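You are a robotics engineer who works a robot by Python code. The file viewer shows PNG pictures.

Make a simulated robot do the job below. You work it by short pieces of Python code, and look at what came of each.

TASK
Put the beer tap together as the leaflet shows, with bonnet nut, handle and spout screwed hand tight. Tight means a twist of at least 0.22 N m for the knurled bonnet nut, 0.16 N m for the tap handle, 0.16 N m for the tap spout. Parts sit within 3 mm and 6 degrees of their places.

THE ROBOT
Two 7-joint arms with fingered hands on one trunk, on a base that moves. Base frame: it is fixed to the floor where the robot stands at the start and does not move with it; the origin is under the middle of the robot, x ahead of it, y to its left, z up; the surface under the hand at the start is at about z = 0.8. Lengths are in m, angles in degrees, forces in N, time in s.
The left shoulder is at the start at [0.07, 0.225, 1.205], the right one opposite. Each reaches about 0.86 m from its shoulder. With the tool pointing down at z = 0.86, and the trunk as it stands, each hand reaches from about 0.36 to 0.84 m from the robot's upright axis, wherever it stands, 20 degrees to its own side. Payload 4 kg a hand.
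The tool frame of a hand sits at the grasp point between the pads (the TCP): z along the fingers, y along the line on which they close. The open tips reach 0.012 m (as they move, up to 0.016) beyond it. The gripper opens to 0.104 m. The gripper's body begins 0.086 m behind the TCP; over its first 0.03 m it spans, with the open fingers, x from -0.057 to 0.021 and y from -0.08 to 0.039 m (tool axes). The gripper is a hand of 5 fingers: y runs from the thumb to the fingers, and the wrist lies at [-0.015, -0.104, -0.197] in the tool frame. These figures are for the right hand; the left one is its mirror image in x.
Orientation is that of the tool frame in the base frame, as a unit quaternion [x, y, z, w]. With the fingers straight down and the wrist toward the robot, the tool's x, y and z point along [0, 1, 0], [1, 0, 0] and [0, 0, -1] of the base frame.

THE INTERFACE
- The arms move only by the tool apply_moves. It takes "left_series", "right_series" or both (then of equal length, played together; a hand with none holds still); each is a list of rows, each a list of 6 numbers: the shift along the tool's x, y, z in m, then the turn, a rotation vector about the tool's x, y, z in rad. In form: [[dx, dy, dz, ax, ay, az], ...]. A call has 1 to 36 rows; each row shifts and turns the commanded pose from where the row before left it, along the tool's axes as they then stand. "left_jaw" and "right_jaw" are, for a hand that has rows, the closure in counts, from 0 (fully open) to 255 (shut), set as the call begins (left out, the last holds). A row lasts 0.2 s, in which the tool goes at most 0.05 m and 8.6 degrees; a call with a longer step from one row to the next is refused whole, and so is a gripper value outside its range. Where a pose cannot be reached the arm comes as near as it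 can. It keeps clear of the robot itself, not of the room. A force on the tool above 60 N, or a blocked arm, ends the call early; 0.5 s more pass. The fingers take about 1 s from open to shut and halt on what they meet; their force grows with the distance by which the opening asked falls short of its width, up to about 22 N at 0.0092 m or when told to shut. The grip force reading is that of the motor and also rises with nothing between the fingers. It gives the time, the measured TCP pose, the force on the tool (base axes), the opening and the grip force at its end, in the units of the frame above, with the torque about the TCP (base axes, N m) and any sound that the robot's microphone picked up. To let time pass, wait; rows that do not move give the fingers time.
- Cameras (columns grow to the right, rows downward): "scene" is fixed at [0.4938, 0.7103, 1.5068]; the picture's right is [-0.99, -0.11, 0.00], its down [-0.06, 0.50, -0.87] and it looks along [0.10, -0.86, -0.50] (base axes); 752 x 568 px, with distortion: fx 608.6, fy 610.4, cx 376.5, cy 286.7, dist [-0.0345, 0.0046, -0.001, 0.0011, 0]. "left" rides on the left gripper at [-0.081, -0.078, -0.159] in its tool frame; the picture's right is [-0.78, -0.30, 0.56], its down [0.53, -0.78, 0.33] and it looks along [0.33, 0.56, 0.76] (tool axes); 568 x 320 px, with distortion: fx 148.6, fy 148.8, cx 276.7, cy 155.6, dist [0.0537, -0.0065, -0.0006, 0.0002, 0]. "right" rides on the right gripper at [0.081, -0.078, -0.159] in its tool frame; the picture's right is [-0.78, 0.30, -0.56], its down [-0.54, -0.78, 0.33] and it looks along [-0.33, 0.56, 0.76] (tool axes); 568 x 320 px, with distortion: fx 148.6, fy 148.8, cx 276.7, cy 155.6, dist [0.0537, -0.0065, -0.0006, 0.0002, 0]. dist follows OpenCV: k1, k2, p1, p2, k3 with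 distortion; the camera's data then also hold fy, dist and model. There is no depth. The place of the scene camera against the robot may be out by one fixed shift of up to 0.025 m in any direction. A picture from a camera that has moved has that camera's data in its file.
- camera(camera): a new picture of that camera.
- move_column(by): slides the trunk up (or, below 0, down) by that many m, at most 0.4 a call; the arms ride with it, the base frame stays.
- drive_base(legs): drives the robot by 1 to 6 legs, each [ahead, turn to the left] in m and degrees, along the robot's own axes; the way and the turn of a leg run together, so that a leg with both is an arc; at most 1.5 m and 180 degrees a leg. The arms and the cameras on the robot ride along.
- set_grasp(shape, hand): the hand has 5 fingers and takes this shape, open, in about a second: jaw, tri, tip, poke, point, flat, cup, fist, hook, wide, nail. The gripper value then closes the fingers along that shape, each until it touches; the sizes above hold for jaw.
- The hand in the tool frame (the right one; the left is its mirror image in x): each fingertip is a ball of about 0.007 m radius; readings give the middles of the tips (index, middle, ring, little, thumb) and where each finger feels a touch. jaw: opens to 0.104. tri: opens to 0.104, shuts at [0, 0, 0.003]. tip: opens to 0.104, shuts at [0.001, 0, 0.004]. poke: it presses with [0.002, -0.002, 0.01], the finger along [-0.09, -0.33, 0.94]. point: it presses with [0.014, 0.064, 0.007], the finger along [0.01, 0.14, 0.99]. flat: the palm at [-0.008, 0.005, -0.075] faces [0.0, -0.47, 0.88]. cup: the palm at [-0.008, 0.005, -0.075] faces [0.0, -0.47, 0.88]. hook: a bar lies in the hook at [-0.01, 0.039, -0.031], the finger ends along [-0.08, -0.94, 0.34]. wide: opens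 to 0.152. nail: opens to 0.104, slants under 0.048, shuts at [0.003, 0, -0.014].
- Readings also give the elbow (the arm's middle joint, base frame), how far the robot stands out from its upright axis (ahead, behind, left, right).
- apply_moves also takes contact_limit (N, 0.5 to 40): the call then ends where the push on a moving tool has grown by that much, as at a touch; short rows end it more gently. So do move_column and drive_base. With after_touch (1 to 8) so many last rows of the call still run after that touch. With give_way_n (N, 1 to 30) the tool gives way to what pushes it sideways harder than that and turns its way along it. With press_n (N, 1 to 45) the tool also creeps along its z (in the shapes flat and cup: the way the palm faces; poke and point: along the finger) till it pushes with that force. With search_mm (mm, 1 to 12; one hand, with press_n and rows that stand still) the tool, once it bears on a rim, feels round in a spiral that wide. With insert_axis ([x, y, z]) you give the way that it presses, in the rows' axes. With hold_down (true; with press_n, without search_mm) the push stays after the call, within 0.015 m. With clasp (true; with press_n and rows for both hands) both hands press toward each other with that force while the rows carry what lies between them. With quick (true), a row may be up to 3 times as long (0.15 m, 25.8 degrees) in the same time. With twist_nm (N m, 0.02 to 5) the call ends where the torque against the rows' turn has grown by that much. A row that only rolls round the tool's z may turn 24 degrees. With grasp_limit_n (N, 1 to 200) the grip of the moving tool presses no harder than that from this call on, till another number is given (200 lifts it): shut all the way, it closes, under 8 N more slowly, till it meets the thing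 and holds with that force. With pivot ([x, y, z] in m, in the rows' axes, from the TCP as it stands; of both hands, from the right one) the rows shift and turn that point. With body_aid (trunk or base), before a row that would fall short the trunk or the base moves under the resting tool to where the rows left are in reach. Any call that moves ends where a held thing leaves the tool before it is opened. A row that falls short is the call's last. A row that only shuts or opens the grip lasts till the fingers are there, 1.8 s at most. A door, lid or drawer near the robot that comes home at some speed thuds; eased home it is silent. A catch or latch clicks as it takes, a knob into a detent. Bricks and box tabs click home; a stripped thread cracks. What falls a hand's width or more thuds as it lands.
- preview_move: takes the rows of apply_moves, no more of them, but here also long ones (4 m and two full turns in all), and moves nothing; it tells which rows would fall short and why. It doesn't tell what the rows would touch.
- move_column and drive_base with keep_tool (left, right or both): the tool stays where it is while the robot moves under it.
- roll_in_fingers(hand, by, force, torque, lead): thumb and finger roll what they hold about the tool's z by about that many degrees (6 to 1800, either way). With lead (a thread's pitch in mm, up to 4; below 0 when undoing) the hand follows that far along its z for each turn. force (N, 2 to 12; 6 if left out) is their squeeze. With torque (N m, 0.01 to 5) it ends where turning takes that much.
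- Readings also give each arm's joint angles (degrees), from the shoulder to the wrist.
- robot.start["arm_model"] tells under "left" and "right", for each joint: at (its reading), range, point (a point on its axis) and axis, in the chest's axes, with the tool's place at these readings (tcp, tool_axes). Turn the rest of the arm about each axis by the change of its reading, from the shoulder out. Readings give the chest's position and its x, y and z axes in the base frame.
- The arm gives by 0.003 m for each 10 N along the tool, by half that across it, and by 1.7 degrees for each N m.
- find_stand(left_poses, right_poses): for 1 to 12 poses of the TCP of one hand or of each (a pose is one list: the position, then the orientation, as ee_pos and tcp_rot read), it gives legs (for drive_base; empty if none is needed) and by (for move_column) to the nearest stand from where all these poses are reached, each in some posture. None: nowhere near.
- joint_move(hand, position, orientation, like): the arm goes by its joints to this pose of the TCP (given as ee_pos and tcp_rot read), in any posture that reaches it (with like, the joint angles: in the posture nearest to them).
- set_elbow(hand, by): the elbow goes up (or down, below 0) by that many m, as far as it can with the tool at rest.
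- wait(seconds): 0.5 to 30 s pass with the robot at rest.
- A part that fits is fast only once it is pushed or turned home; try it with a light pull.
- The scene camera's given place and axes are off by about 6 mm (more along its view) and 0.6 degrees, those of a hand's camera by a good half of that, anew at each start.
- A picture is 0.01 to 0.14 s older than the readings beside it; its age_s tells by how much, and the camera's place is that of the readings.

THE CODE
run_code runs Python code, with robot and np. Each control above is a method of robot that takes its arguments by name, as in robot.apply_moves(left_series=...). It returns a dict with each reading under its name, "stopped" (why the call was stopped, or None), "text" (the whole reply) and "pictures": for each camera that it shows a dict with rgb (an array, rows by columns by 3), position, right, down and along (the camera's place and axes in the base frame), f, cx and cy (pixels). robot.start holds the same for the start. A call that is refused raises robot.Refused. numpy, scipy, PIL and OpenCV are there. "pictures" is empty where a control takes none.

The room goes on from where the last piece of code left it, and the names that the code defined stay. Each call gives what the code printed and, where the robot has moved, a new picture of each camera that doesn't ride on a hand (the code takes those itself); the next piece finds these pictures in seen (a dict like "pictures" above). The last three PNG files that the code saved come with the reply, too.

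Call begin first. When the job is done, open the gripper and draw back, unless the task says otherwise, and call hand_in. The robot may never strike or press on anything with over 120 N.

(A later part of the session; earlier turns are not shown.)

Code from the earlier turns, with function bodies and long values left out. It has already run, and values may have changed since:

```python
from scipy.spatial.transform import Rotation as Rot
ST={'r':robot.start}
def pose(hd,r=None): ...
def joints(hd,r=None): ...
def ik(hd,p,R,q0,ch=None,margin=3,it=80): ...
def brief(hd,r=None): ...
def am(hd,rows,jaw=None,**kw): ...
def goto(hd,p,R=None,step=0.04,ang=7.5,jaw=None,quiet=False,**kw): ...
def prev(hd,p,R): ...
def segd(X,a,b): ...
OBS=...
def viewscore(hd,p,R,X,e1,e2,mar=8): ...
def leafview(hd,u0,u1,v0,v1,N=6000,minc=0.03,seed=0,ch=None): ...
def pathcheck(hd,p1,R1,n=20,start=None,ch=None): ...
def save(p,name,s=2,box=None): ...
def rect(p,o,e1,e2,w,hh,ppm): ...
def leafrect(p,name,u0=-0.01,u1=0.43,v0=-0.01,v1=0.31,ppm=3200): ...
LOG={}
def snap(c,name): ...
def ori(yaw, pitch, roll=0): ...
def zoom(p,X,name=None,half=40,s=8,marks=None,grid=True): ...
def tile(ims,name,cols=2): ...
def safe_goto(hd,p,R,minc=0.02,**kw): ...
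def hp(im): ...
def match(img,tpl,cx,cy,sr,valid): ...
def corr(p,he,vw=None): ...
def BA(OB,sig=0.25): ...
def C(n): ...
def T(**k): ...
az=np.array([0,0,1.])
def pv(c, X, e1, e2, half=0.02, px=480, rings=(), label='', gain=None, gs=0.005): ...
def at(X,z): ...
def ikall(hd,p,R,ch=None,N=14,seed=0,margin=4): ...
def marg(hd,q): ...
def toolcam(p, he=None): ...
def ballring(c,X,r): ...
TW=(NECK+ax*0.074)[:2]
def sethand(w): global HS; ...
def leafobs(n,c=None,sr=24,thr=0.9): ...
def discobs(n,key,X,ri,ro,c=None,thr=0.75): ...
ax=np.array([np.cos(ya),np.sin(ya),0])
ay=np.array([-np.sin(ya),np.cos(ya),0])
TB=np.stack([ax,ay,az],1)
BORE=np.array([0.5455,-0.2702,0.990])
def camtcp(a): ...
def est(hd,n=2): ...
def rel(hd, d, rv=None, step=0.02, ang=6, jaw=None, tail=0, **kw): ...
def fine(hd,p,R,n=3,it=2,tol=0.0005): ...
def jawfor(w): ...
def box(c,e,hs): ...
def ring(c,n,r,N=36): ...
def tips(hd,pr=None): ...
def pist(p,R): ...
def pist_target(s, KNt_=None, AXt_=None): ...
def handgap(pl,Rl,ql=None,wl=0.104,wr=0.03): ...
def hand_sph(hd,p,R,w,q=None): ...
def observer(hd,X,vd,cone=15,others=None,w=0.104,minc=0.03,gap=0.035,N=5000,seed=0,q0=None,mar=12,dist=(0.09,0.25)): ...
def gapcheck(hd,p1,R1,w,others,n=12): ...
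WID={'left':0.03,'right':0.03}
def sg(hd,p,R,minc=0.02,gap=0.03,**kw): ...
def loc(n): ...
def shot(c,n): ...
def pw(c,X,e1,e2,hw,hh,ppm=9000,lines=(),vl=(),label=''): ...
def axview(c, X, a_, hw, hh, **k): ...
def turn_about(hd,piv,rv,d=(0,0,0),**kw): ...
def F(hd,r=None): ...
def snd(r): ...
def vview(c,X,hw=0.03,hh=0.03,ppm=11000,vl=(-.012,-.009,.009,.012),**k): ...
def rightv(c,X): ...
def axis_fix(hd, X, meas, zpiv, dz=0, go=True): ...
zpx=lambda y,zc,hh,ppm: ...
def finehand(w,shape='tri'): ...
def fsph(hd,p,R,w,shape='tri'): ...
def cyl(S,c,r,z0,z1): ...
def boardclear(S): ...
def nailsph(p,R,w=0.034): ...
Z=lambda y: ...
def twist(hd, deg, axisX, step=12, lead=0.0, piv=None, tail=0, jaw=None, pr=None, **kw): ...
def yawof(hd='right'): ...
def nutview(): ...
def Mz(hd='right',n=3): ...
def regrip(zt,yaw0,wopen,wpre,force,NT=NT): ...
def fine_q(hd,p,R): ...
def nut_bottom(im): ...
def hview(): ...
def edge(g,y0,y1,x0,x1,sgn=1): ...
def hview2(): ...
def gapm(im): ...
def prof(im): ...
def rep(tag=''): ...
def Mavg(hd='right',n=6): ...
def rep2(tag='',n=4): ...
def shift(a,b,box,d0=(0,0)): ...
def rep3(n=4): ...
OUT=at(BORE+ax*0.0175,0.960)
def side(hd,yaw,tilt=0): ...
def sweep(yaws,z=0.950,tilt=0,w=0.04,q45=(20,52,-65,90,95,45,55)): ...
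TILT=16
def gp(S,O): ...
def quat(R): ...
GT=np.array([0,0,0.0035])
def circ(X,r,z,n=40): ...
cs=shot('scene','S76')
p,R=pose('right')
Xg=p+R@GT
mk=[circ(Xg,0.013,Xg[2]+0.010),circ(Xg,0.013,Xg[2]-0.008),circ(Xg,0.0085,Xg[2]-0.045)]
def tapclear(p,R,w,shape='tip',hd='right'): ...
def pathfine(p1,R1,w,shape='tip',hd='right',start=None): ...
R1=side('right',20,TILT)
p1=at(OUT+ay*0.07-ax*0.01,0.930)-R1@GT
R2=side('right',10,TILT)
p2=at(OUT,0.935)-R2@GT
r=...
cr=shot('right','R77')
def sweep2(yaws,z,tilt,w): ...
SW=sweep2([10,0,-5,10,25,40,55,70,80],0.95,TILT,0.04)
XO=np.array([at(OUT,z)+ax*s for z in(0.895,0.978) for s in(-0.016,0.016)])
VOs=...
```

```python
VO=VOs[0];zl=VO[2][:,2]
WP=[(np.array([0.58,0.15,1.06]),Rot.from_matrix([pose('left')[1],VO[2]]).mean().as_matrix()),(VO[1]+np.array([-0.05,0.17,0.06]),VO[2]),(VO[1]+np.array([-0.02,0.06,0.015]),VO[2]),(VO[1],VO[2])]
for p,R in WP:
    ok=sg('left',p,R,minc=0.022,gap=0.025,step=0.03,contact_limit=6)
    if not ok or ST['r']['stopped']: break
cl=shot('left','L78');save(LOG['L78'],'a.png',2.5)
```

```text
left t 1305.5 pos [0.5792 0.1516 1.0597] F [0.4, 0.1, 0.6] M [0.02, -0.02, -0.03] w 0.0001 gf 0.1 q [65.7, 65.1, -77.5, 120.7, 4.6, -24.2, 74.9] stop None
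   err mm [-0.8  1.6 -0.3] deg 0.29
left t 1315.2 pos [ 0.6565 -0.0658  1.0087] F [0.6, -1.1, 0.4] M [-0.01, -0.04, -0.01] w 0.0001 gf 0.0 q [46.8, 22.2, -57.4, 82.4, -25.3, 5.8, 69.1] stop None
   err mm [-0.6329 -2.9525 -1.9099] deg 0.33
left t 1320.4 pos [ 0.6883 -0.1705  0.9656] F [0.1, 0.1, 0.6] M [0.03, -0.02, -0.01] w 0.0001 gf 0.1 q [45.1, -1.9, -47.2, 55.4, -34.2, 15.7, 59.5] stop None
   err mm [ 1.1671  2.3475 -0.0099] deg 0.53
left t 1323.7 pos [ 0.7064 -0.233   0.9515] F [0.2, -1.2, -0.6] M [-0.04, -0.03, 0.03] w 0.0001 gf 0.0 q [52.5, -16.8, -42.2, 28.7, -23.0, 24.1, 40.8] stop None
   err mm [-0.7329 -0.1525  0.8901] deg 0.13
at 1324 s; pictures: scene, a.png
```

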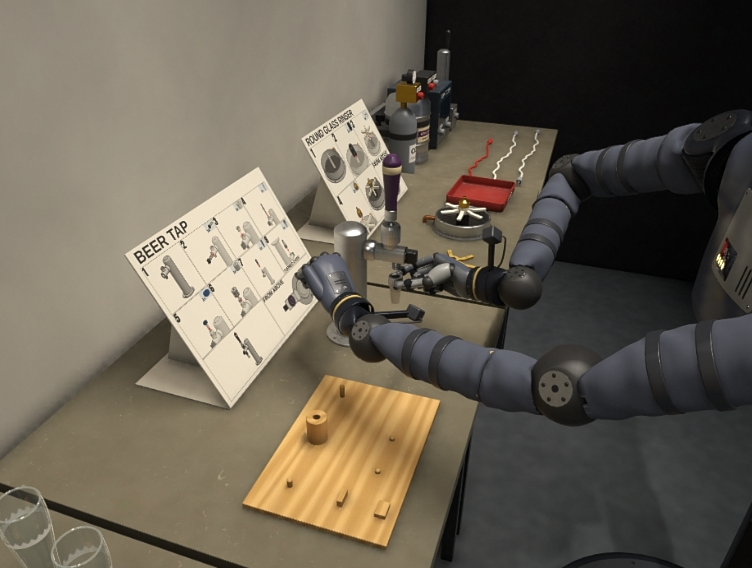

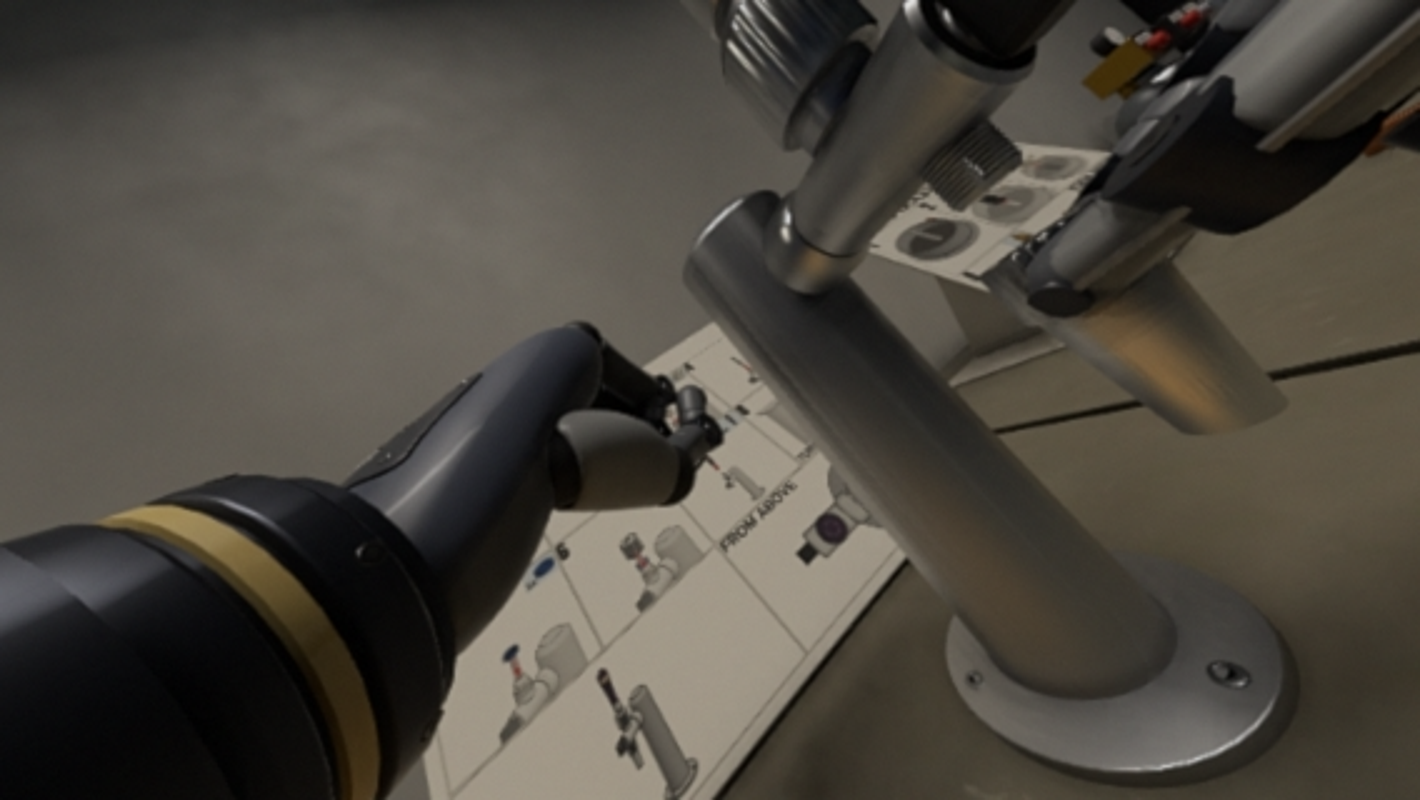

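```python
cs=shot('scene','S78');cr=shot('right','R78')
X=at(OUT,0.94)
tile([vview(c,X,hw=0.022,hh=0.056,ppm=10000,vl=(-.013,-.008,.008,.013)) for c in(cl,cs,cr)],'a.png',3)
```

```text
right in this view (table axes) [-0.89 -0.46  0.  ] elev 6
right in this view (table axes) [-0.96 -0.28  0.  ] elev 30
right in this view (table axes) [-0.1  -0.99  0.  ] elev 38
at 1324 s; pictures: a.png
```

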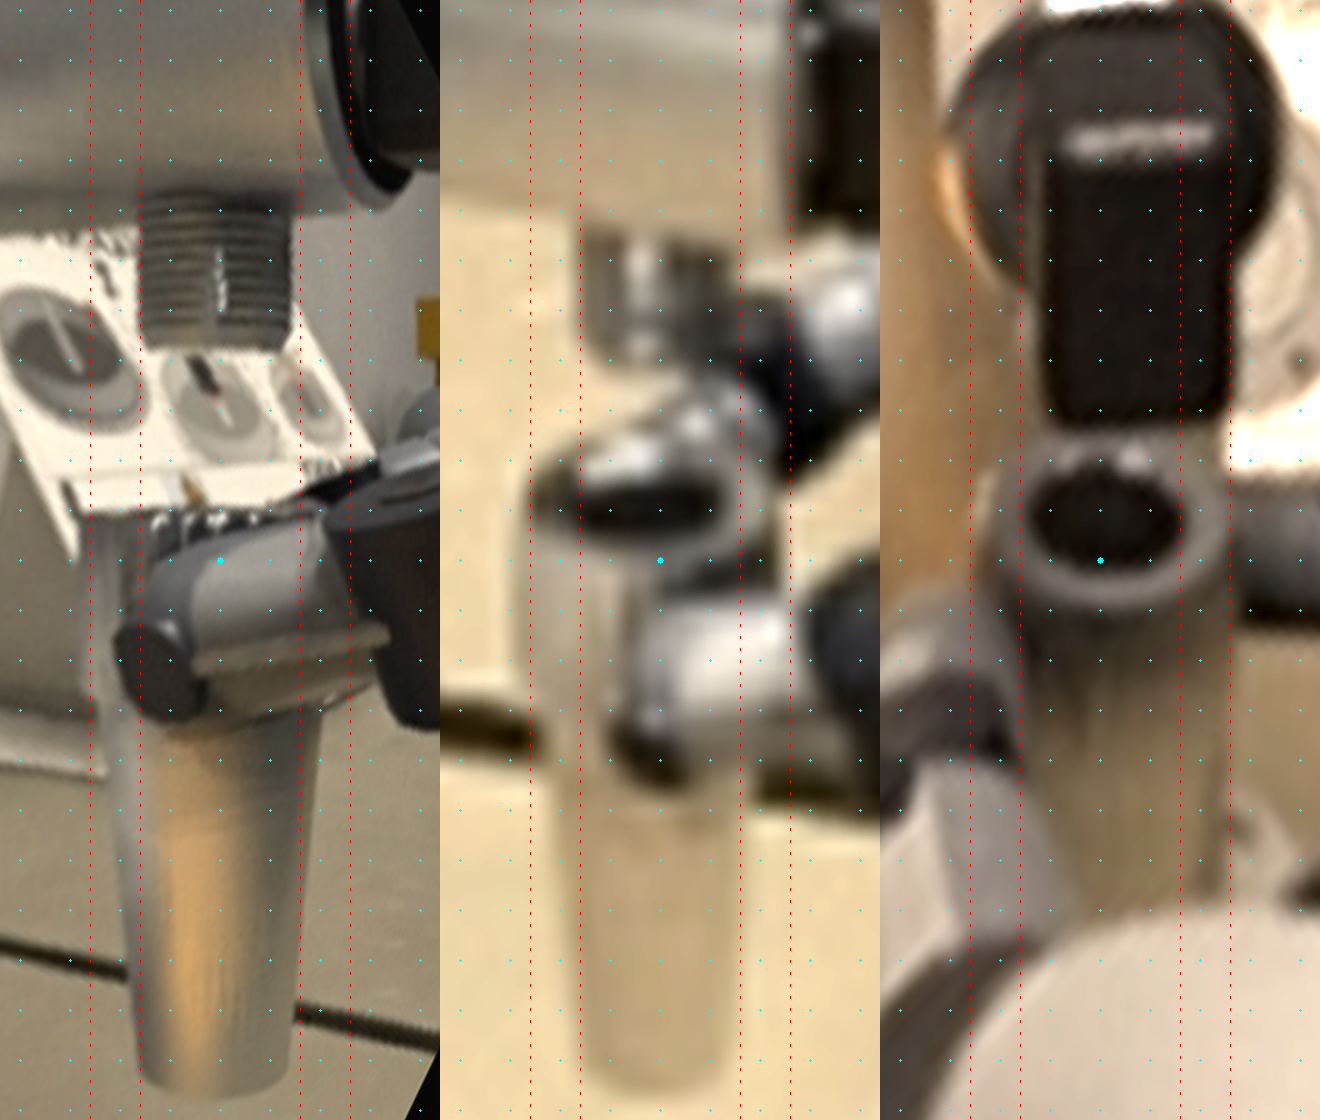

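```python
def hyaw(hd='right'):
    z=pose(hd)[1][:,2];return float(np.degrees(np.arctan2(z[1],z[0])))
PR78=est('right',3)
print(hyaw(),pathfine(at(OUT,0.935)-side('right',70,TILT)@GT,side('right',70,TILT),0.026))
r=twist('right',-60,OUT,step=6,contact_limit=3);print(snd(r));brief('right')
PR79=est('right',3)
cl=shot('left','L79');cs=shot('scene','S79');cr=shot('right','R79')
tile([vview(c,X,hw=0.022,hh=0.056,ppm=10000,vl=(-.013,-.008,.008,.013)) for c in(cl,cs,cr)],'a.png',3)
print(TB.T@(PR78[0]+PR78[1]@GT-OUT)*1e3,TB.T@(PR79[0]+PR79[1]@GT-OUT)*1e3)
```

```text
10.008435547222057 {'tower': 26.0, 'body': 26.5, 'knob': 23.3, 'table': 87.0}
[]
right t 1327.3 pos [ 0.5617 -0.2788  0.9364] F [-0.8, 0.1, -0.9] M [-0.05, 0.02, 0.0] w 0.0231 gf 12.9 q [56.1, 73.4, -92.6, 98.0, 67.6, 20.3, 85.5] stop None
right in this view (table axes) [-0.89 -0.45  0.  ] elev 6
right in this view (table axes) [-0.96 -0.28  0.  ] elev 30
right in this view (table axes) [ 0.81 -0.59  0.  ] elev 38
[ -0.6576  -0.1177 -25.289 ] [  0.5807  -1.3362 -24.1831]
at 1328 s; pictures: scene, a.png
```

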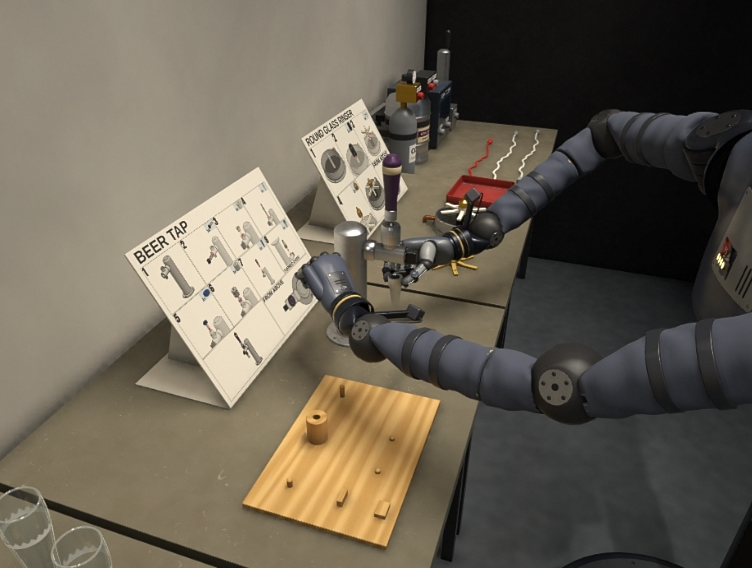

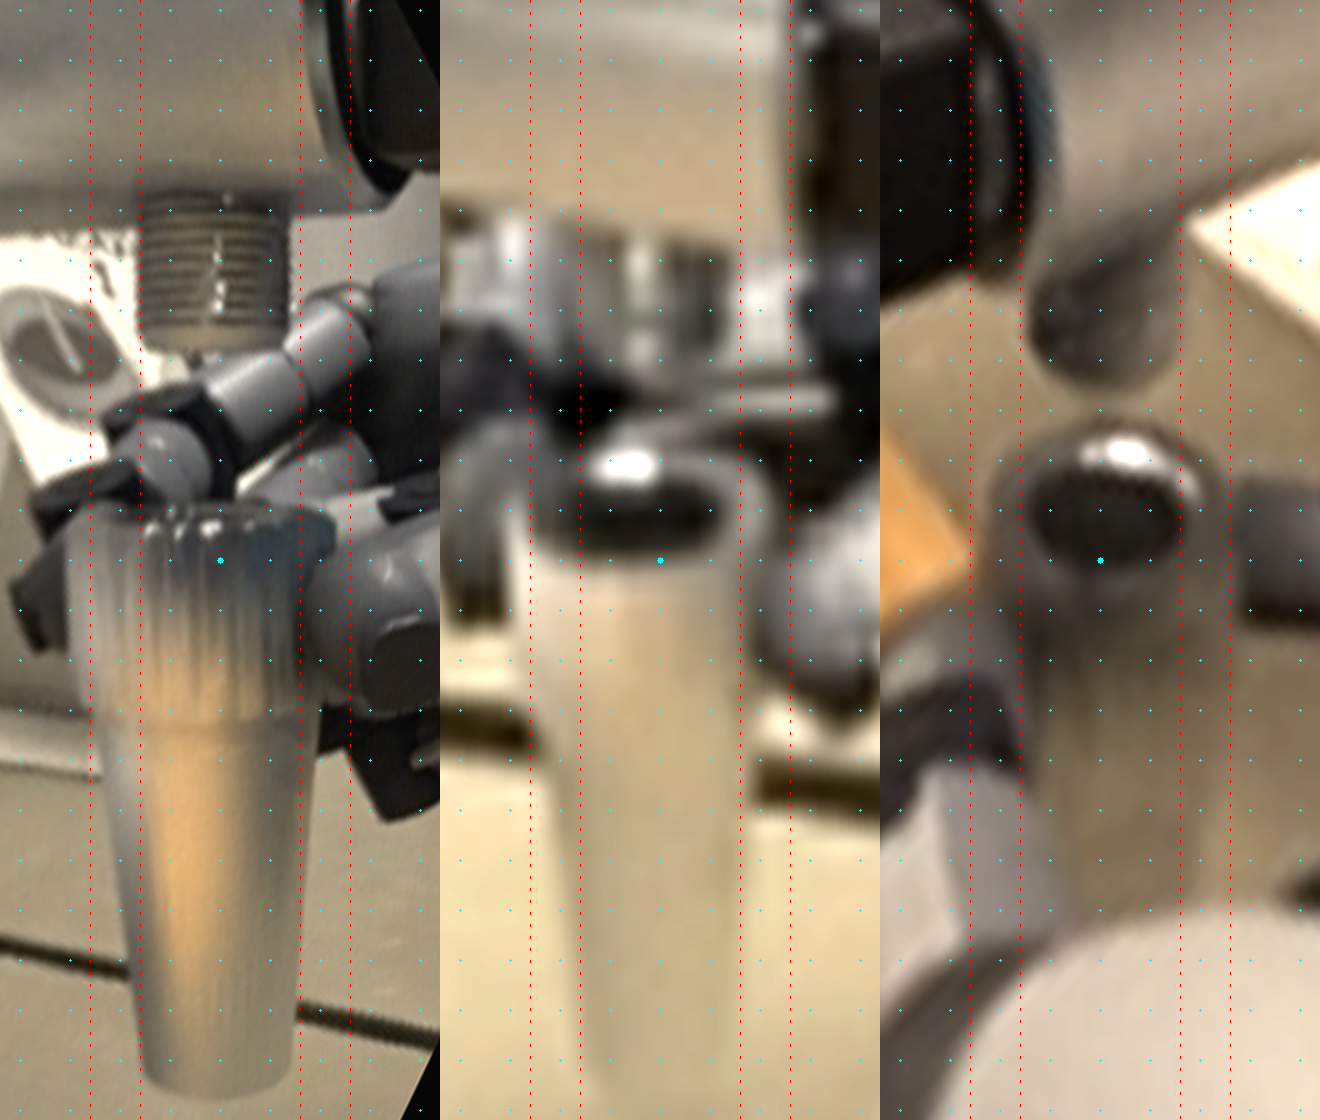

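```python
OUT2=at(OUT+ax*0.0006,0.9611)
R0s=side('right',0,TILT)   # hand at yaw 0: forward = +x, left = +y
TOPt=GT+R0s.T@np.array([0.00225,-0.0012,0.0095])
u=np.array([np.tan(np.radians(0.65)),-np.tan(np.radians(1.74)),1]);u/=np.linalg.norm(u);UPt=R0s.T@u
Rc=Rot.from_rotvec(np.cross(u,az)).as_matrix()@R0s
def spose(yaw,ztop):
    R=Rot.from_euler('z',yaw,degrees=True).as_matrix()@Rc;return at(OUT2,ztop)-R@TOPt,R
for zt in(0.961,0.964,0.967):
    print(zt,[(y,tapclear(*spose(y,zt),0.024)['body'],tapclear(*spose(y,zt),0.024)['knob']) for y in(0,20,40,60,75,85)])
r=twist('right',66,OUT,step=6,contact_limit=3);print(snd(r))
p,R=spose(1,0.9575);print(prev('right',p,R)[:150])
r=goto('right',p,R,step=0.004,contact_limit=2.5);fine('right',p,R)
cl=shot('left','L80');cs=shot('scene','S80');cr=shot('right','R80');X=at(OUT2,0.94)
tile([vview(c,X,hw=0.022,hh=0.046,ppm=10000,vl=(-.0132,-.0077,.0077,.0132)) for c in(cl,cs,cr)],'a.png',3)
```

```text
0.961 [(0, np.float64(17.9), np.float64(15.1)), (20, np.float64(14.8), np.float64(10.8)), (40, np.float64(13.2), np.float64(10.7)), (60, np.float64(13.4), np.float64(13.9)), (75, np.float64(11.6), np.float64(17.7)), (85, np.float64(8.9), np.float64(19.6))]
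0.964 [(0, np.float64(15.4), np.float64(13.0)), (20, np.float64(12.2), np.float64(8.0)), (40, np.float64(10.5), np.float64(8.0)), (60, np.float64(10.7), np.float64(11.1)), (75, np.float64(9.0), np.float64(15.0)), (85, np.float64(6.5), np.float64(16.8))]
0.967 [(0, np.float64(13.1), np.float64(11.0)), (20, np.float64(9.6), np.float64(5.3)), (40, np.float64(7.8), np.float64(5.2)), (60, np.float64(8.0), np.float64(8.3)), (75, np.float64(6.4), np.float64(12.3)), (85, np.float64(4.0), np.float64(14.0))]
[]
every row is in reach
right fingertips at the last pose, as now bent (base frame): [[0.561, -0.292, 0.948], [0.498, -0.273, 0.955], [0.488, -0.272, 0.
right t 1332.2 pos [ 0.5566 -0.274   0.9473] F [-0.1, -0.3, -0.9] M [0.01, 0.03, -0.02] w 0.0222 gf 13.0 q [37.4, 45.7, -72.9, 115.8, 150.9, 102.2, -2.9] stop None
   err mm [-1.0315 -0.6946 -1.5691] deg 0.44
fine: left over (table axes) mm [-1.12  1.5   0.33] deg [-0.09 -0.06 -0.07]
right in this view (table axes) [-0.89 -0.46  0.  ] elev 6
right in this view (table axes) [-0.96 -0.28  0.  ] elev 30
right in this view (table axes) [-0.27 -0.96  0.  ] elev 39
at 1336 s; pictures: scene, a.png
```

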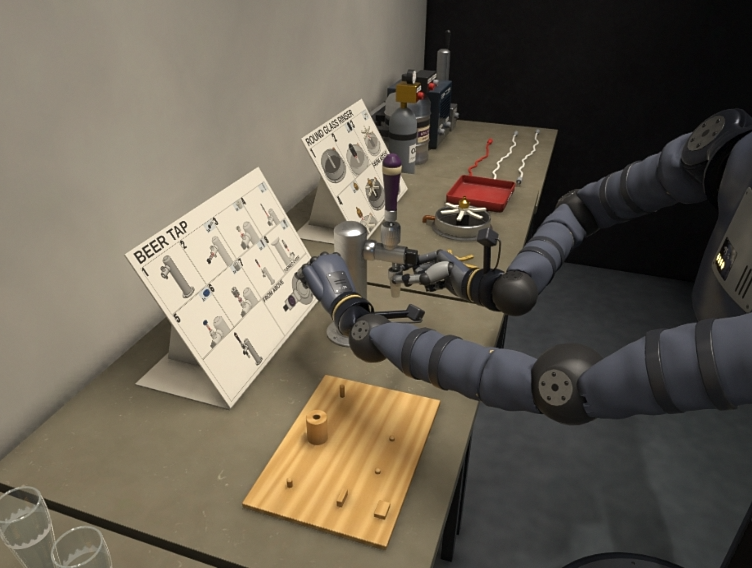

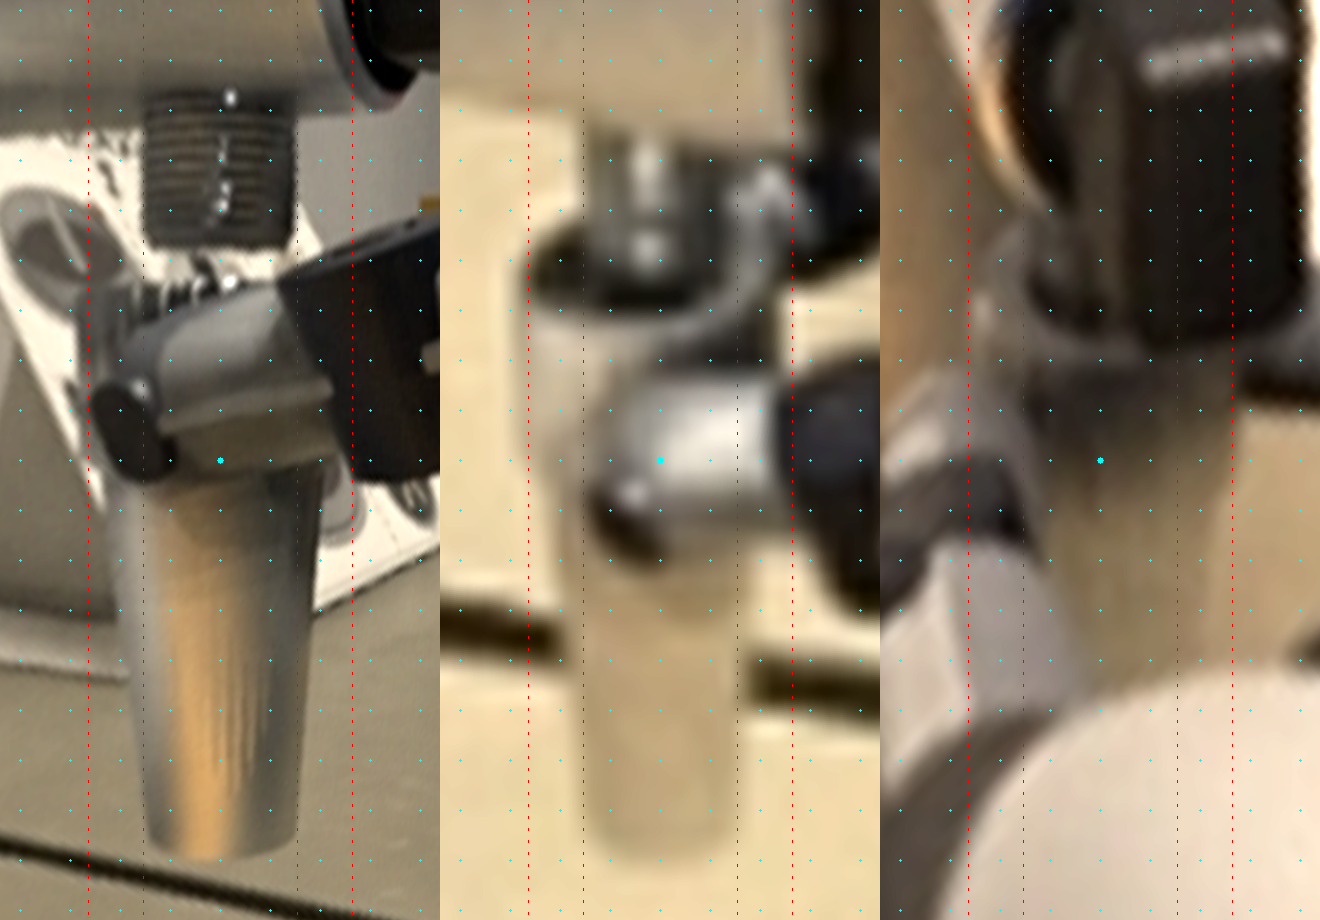

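```python
top=at(OUT2,0.9575)+ax*0.002-ay*0.0015
lean=TB@np.array([0.89,0.46,0])*np.radians(1.7)
turn_about('right',top,np.cross(lean+az,az),d=-ax*0.002+ay*0.0015+az*0.001,step=0.004,tail=1)
def look(n,hh=0.046):
    global cl,cs,cr
    cl=shot('left','L%d'%n);cs=shot('scene','S%d'%n);cr=shot('right','R%d'%n);X=at(OUT2,0.94)
    tile([vview(c,X,hw=0.022,hh=hh,ppm=10000,vl=(-.0132,-.0077,.0077,.0132)) for c in(cl,cs,cr)],'a.png',3)
    r=ST['r'];print('yaw %.1f'%hyaw(),'w',r['right_grip_width'],r.get('right_touch'),F('right'),pose('right')[0])
look(81)
```

```text
right in this view (table axes) [-0.89 -0.46  0.  ] elev 6
right in this view (table axes) [-0.96 -0.28  0.  ] elev 30
right in this view (table axes) [-0.27 -0.96  0.  ] elev 38
yaw 0.7 w 0.0222 [[0.0001, 0.0127, 0.0047], None, None, None, [0.0004, -0.0118, 0.0041]] [ 0.64 -0.57 -0.3 ] [ 0.5567 -0.2727  0.9494]
at 1337 s; pictures: scene, a.png
```

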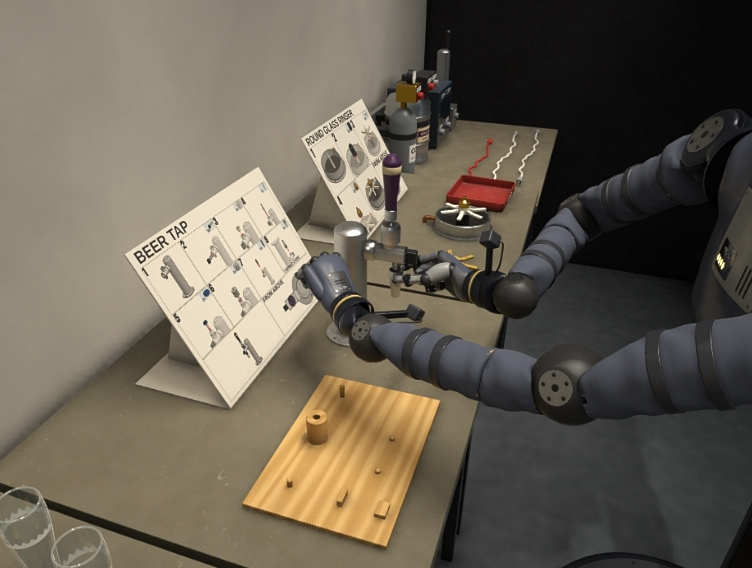

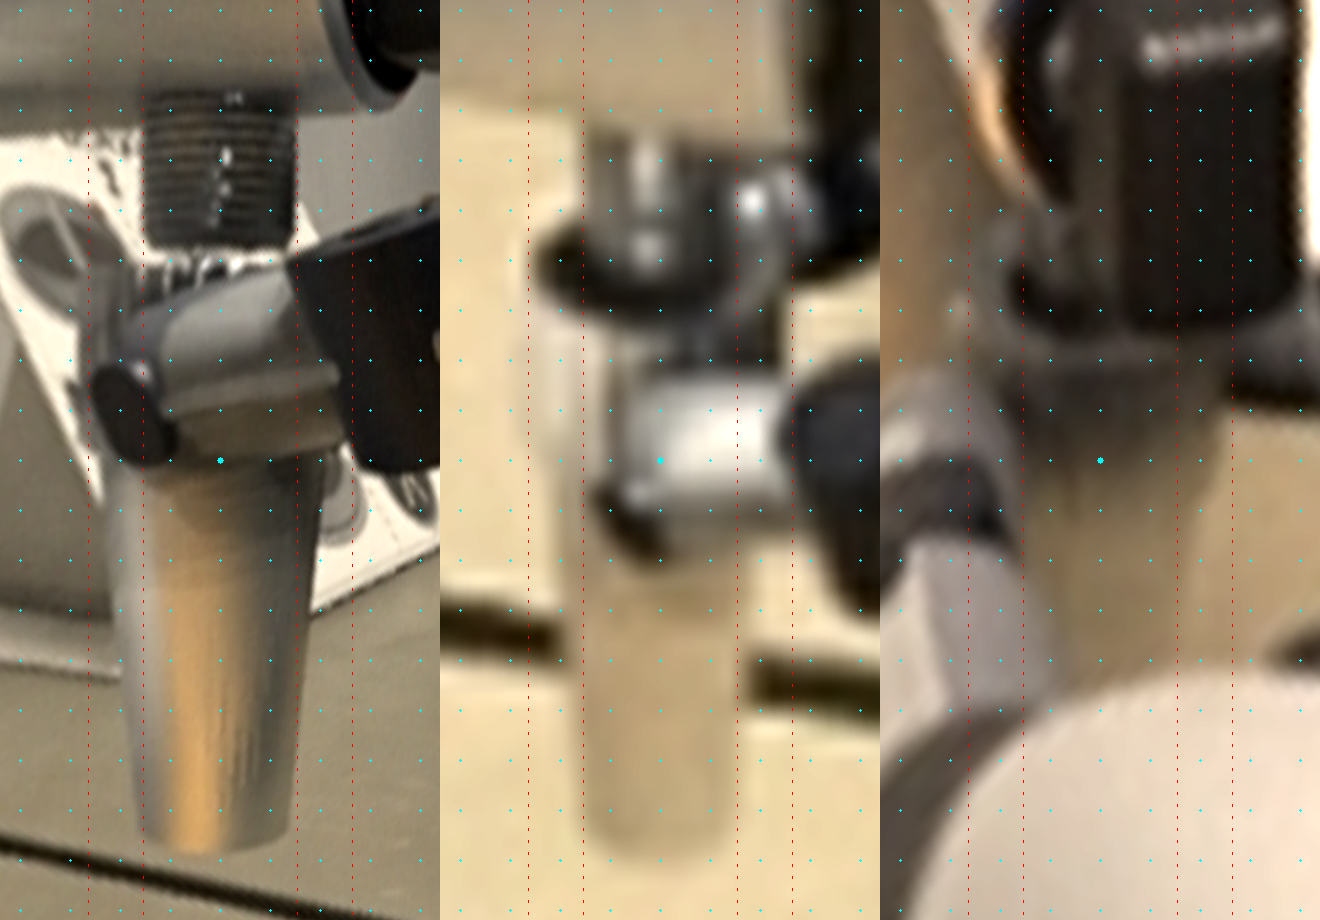

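```python
rel('right',-ax*0.0002-ay*0.0009)
z0=est('right',2)[0][2]
r=rel('right',az*0.007,step=0.0007,contact_limit=2.5);print(snd(r))
print('rose mm',(est('right',3)[0][2]-z0)*1e3,F('right'))
look(82)
```

```text
[]
rose mm 7.687182113954472 [ 0.67 -0.28 -0.59]
right in this view (table axes) [-0.89 -0.46  0.  ] elev 6
right in this view (table axes) [-0.96 -0.28  0.  ] elev 30
right in this view (table axes) [-0.26 -0.97  0.  ] elev 39
yaw 0.8 w 0.0218 [[-0.0008, 0.0132, 0.0047], None, None, None, [-0.0002, -0.0117, 0.004]] [ 0.67 -0.28 -0.59] [ 0.5561 -0.273   0.9574]
at 1341 s; pictures: scene, a.png
```

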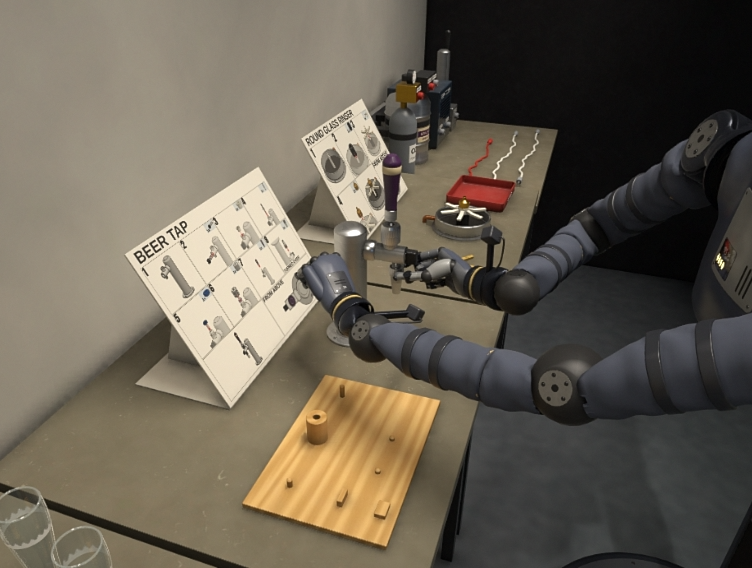

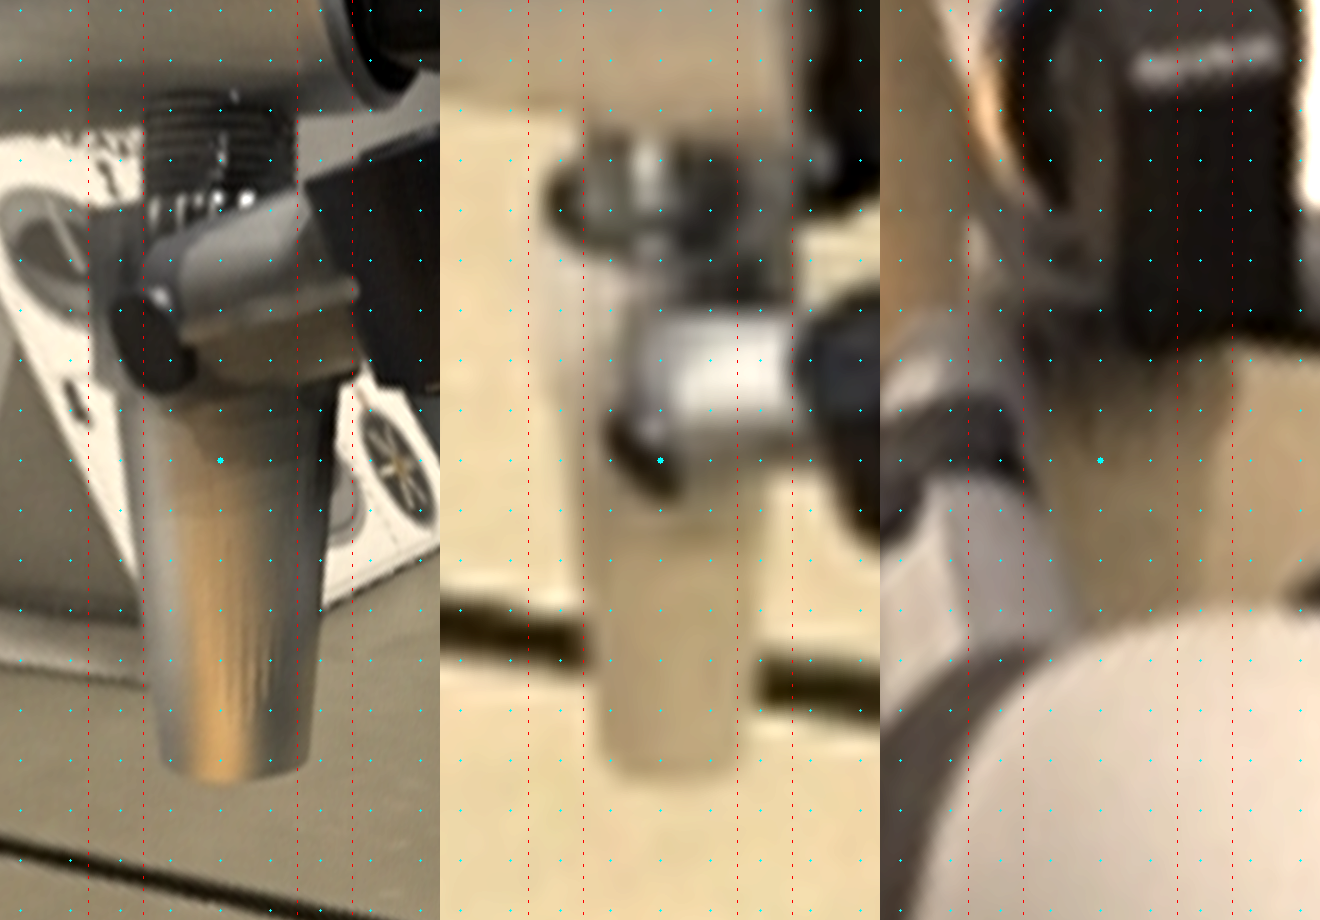

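```python
top=at(OUT2,0.9657)
lean=TB@np.array([0.89,0.46,0])*np.radians(1.2)
turn_about('right',top,np.cross(lean+az,az),d=TB@np.array([0.89,0.46,0])*0.0004,step=0.004,tail=1)
z0=est('right',2)[0][2]
r=rel('right',az*0.005,step=0.0005,contact_limit=2.0);print(snd(r))
print('rose mm',(est('right',3)[0][2]-z0)*1e3,F('right'))
look(83)
```

```text
["stopped in row 11 (right hand): the force on the tool changed by as much as was asked; the commanded pose now lies on the row's line, as far along as the tool got"]
rose mm 2.8368285093558487 [-0.79 -0.15 -1.04]
right in this view (table axes) [-0.89 -0.46  0.  ] elev 6
right in this view (table axes) [-0.96 -0.28  0.  ] elev 30
right in this view (table axes) [-0.25 -0.97  0.  ] elev 39
yaw 0.8 w 0.0217 [[0.0003, 0.0129, 0.0056], None, None, None, [0.0002, -0.012, 0.0033]] [-0.79 -0.15 -1.04] [ 0.5575 -0.2739  0.959 ]
at 1346 s; pictures: scene, a.png
```

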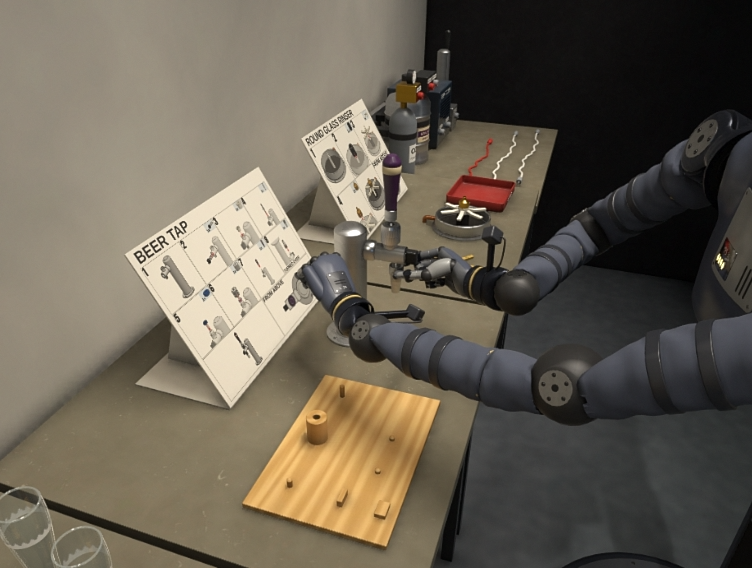

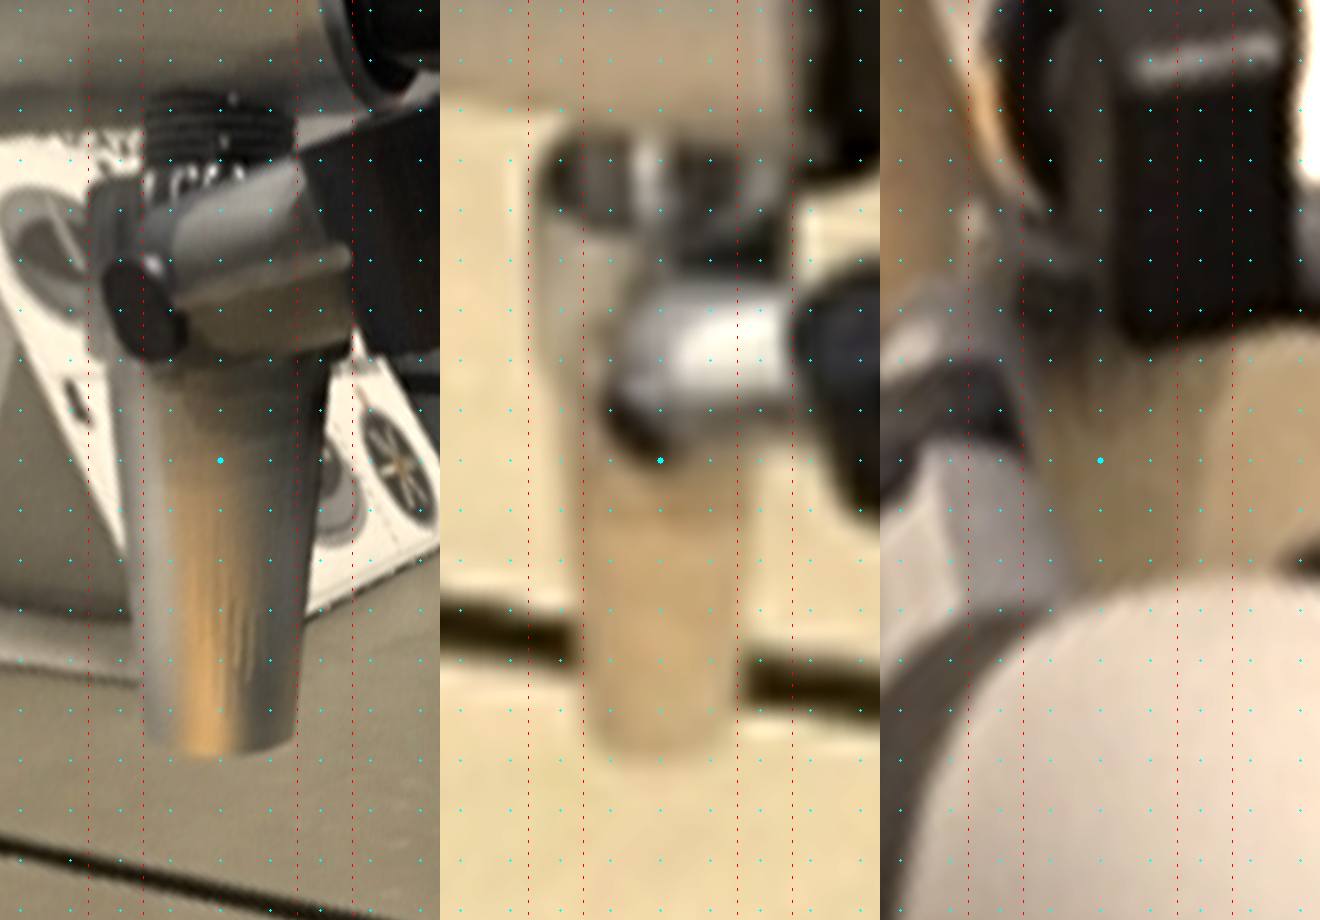

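```python
PR=est('right',4);p,R=PR
print([(d,tapclear(OUT2+Rot.from_euler('z',d,degrees=True).as_matrix()@(p-OUT2),Rot.from_euler('z',d,degrees=True).as_matrix()@R,0.023)) for d in(0,20,35,50,65,80)])
PIV=R.T@(at(OUT2,p[2])-p);UP=R.T@az;print(PIV*1e3,UP)
def sturn(deg,step=3,lead=0.0015,**kw):
    n=int(np.ceil(abs(deg)/step));row=[float(x) for x in np.r_[UP*lead*deg/360/n,UP*np.radians(deg)/n]]
    return am('right',[row]*n,pivot=[float(x) for x in PIV],**kw)
def srep(n=2):
    m,f=Mavg('right',n);p,R=pose('right');r=ST['r']
    mz=m[2]+np.cross(p-at(OUT2,p[2]),f)[2]
    print('yaw %.1f z %.4f'%(hyaw(),p[2]),'w',r['right_grip_width'],'F',(TB.T@f).round(1),'M',m.round(2),'axis %.3f'%mz,'off',(TB.T@(p+R@PIV-OUT2)*1e3)[:2].round(1),[(np.array(t)*1e3).round(0).tolist() for t in(r.get('right_touch') or []) if t]);return mz,f
for i in range(3):
    r=sturn(26,press_n=2.5,insert_axis=[float(x) for x in UP],twist_nm=0.15);print(snd(r));mz,f=srep()
    if r['stopped'] or np.linalg.norm(f[:2])>6: break
look(84)
```

```text
[(0, {'tower': np.float64(50.9), 'body': np.float64(12.0), 'knob': np.float64(11.0), 'table': 108}), (20, {'tower': np.float64(44.7), 'body': np.float64(8.7), 'knob': np.float64(5.2), 'table': 108}), (35, {'tower': np.float64(40.5), 'body': np.float64(7.3), 'knob': np.float64(5.1), 'table': 108}), (50, {'tower': np.float64(36.9), 'body': np.float64(7.0), 'knob': np.float64(6.4), 'table': 108}), (65, {'tower': np.float64(30.3), 'body': np.float64(7.4), 'knob': np.float64(10.1), 'table': 108}), (80, {'tower': np.float64(23.2), 'body': np.float64(5.1), 'knob': np.float64(12.8), 'table': 108})]
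[1.292  0.744  5.7889] [ 0.9751  0.0237 -0.2207]
[]
yaw 26.5 z 0.9598 w 0.0221 F [-0.4 -1.6 -3.3] M [-0.02  0.02 -0.03] axis -0.022 off [-0.8 -1.1] [[-0.0, 13.0, 5.0], [0.0, -11.0, 4.0]]
[]
yaw 52.5 z 0.9615 w 0.0218 F [-1.2 -3.  -3. ] M [-0.02  0.   -0.04] axis -0.035 off [ 0.5 -1.5] [[0.0, 14.0, 5.0], [-0.0, -12.0, 4.0]]
[]
yaw 78.3 z 0.9613 w 0.0215 F [ 0.1 -3.4 -3.3] M [-0.02  0.02 -0.01] axis -0.007 off [ 0.1 -1.2] [[-0.0, 13.0, 4.0], [-0.0, -12.0, 4.0]]
right in this view (table axes) [-0.89 -0.46  0.  ] elev 6
right in this view (table axes) [-0.96 -0.28  0.  ] elev 30
right in this view (table axes) [ 0.89 -0.46  0.  ] elev 39
yaw 78.3 w 0.0215 [[-0.0001, 0.0133, 0.0045], None, None, None, [-0.0002, -0.0122, 0.0043]] [-0.01 -3.64 -2.97] [ 0.5611 -0.281   0.9613]
at 1357 s; pictures: scene, a.png
```

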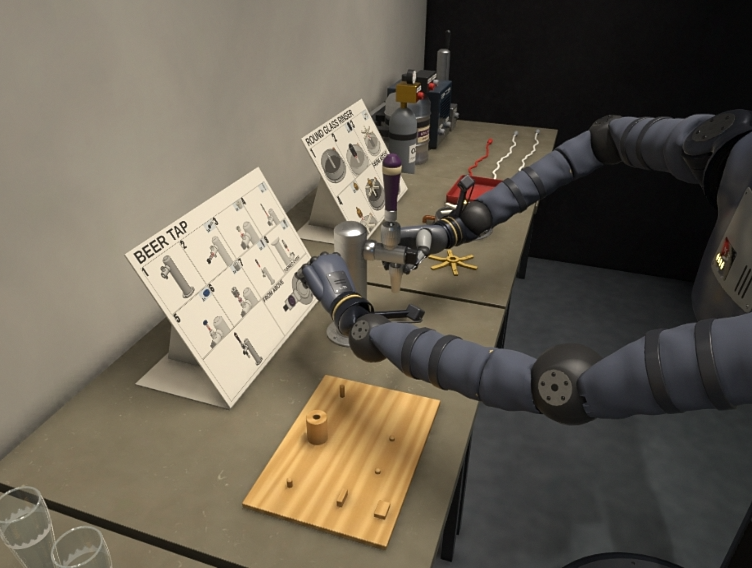

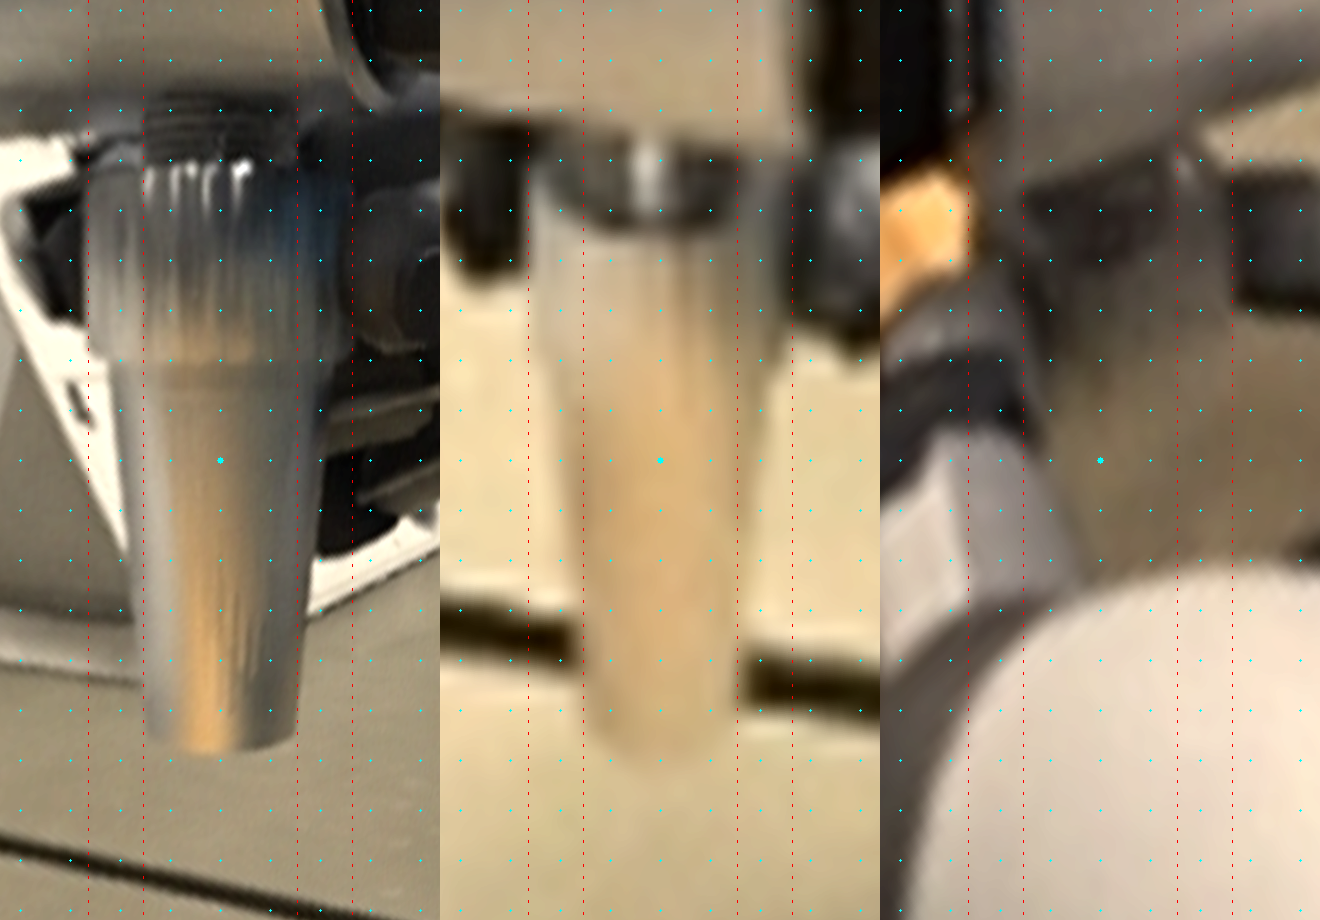

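```python
rel('right',-ay*0.001-az*0.001);srep()
for i in range(5):
    r=rel('right',-az*0.0008);mz,f=srep()
    if f[2]>3: break
look(85)
```

```text
yaw 78.9 z 0.9611 w 0.0214 F [ 0.4 -2.1 -2. ] M [-0.01 -0.01 -0.02] axis -0.016 off [ 0.  -1.5] [[0.0, 13.0, 4.0], [1.0, -13.0, 4.0]]
yaw 78.9 z 0.9596 w 0.0214 F [ 1.8 -1.3 -0.3] M [ 0.02 -0.02 -0.06] axis -0.040 off [-0.2 -1.8] [[0.0, 13.0, 5.0], [1.0, -13.0, 5.0]]
yaw 78.7 z 0.9598 w 0.0218 F [ 0.6 -2.4  1.3] M [-0.04 -0.02 -0.04] axis -0.039 off [ 0.3 -2.2] [[0.0, 13.0, 4.0], [1.0, -12.0, 4.0]]
yaw 78.7 z 0.9597 w 0.0217 F [ 0.9 -2.9  2.4] M [-0.02 -0.   -0.02] axis -0.007 off [ 0.2 -2.1] [[-0.0, 13.0, 5.0], [0.0, -12.0, 4.0]]
yaw 78.7 z 0.9594 w 0.0216 F [ 1.  -3.3  4. ] M [ 0.02 -0.01 -0.02] axis -0.006 off [ 0.2 -2.1] [[2.0, 13.0, 5.0], [0.0, -12.0, 4.0]]
right in this view (table axes) [-0.89 -0.46  0.  ] elev 7
right in this view (table axes) [-0.96 -0.28  0.  ] elev 30
right in this view (table axes) [ 0.89 -0.45  0.  ] elev 39
yaw 78.7 w 0.0216 [[0.0015, 0.0132, 0.0054], None, None, None, [0.0004, -0.0119, 0.0041]] [ 1.09 -3.37  4.22] [ 0.5611 -0.2819  0.9594]
at 1364 s; pictures: scene, a.png
```

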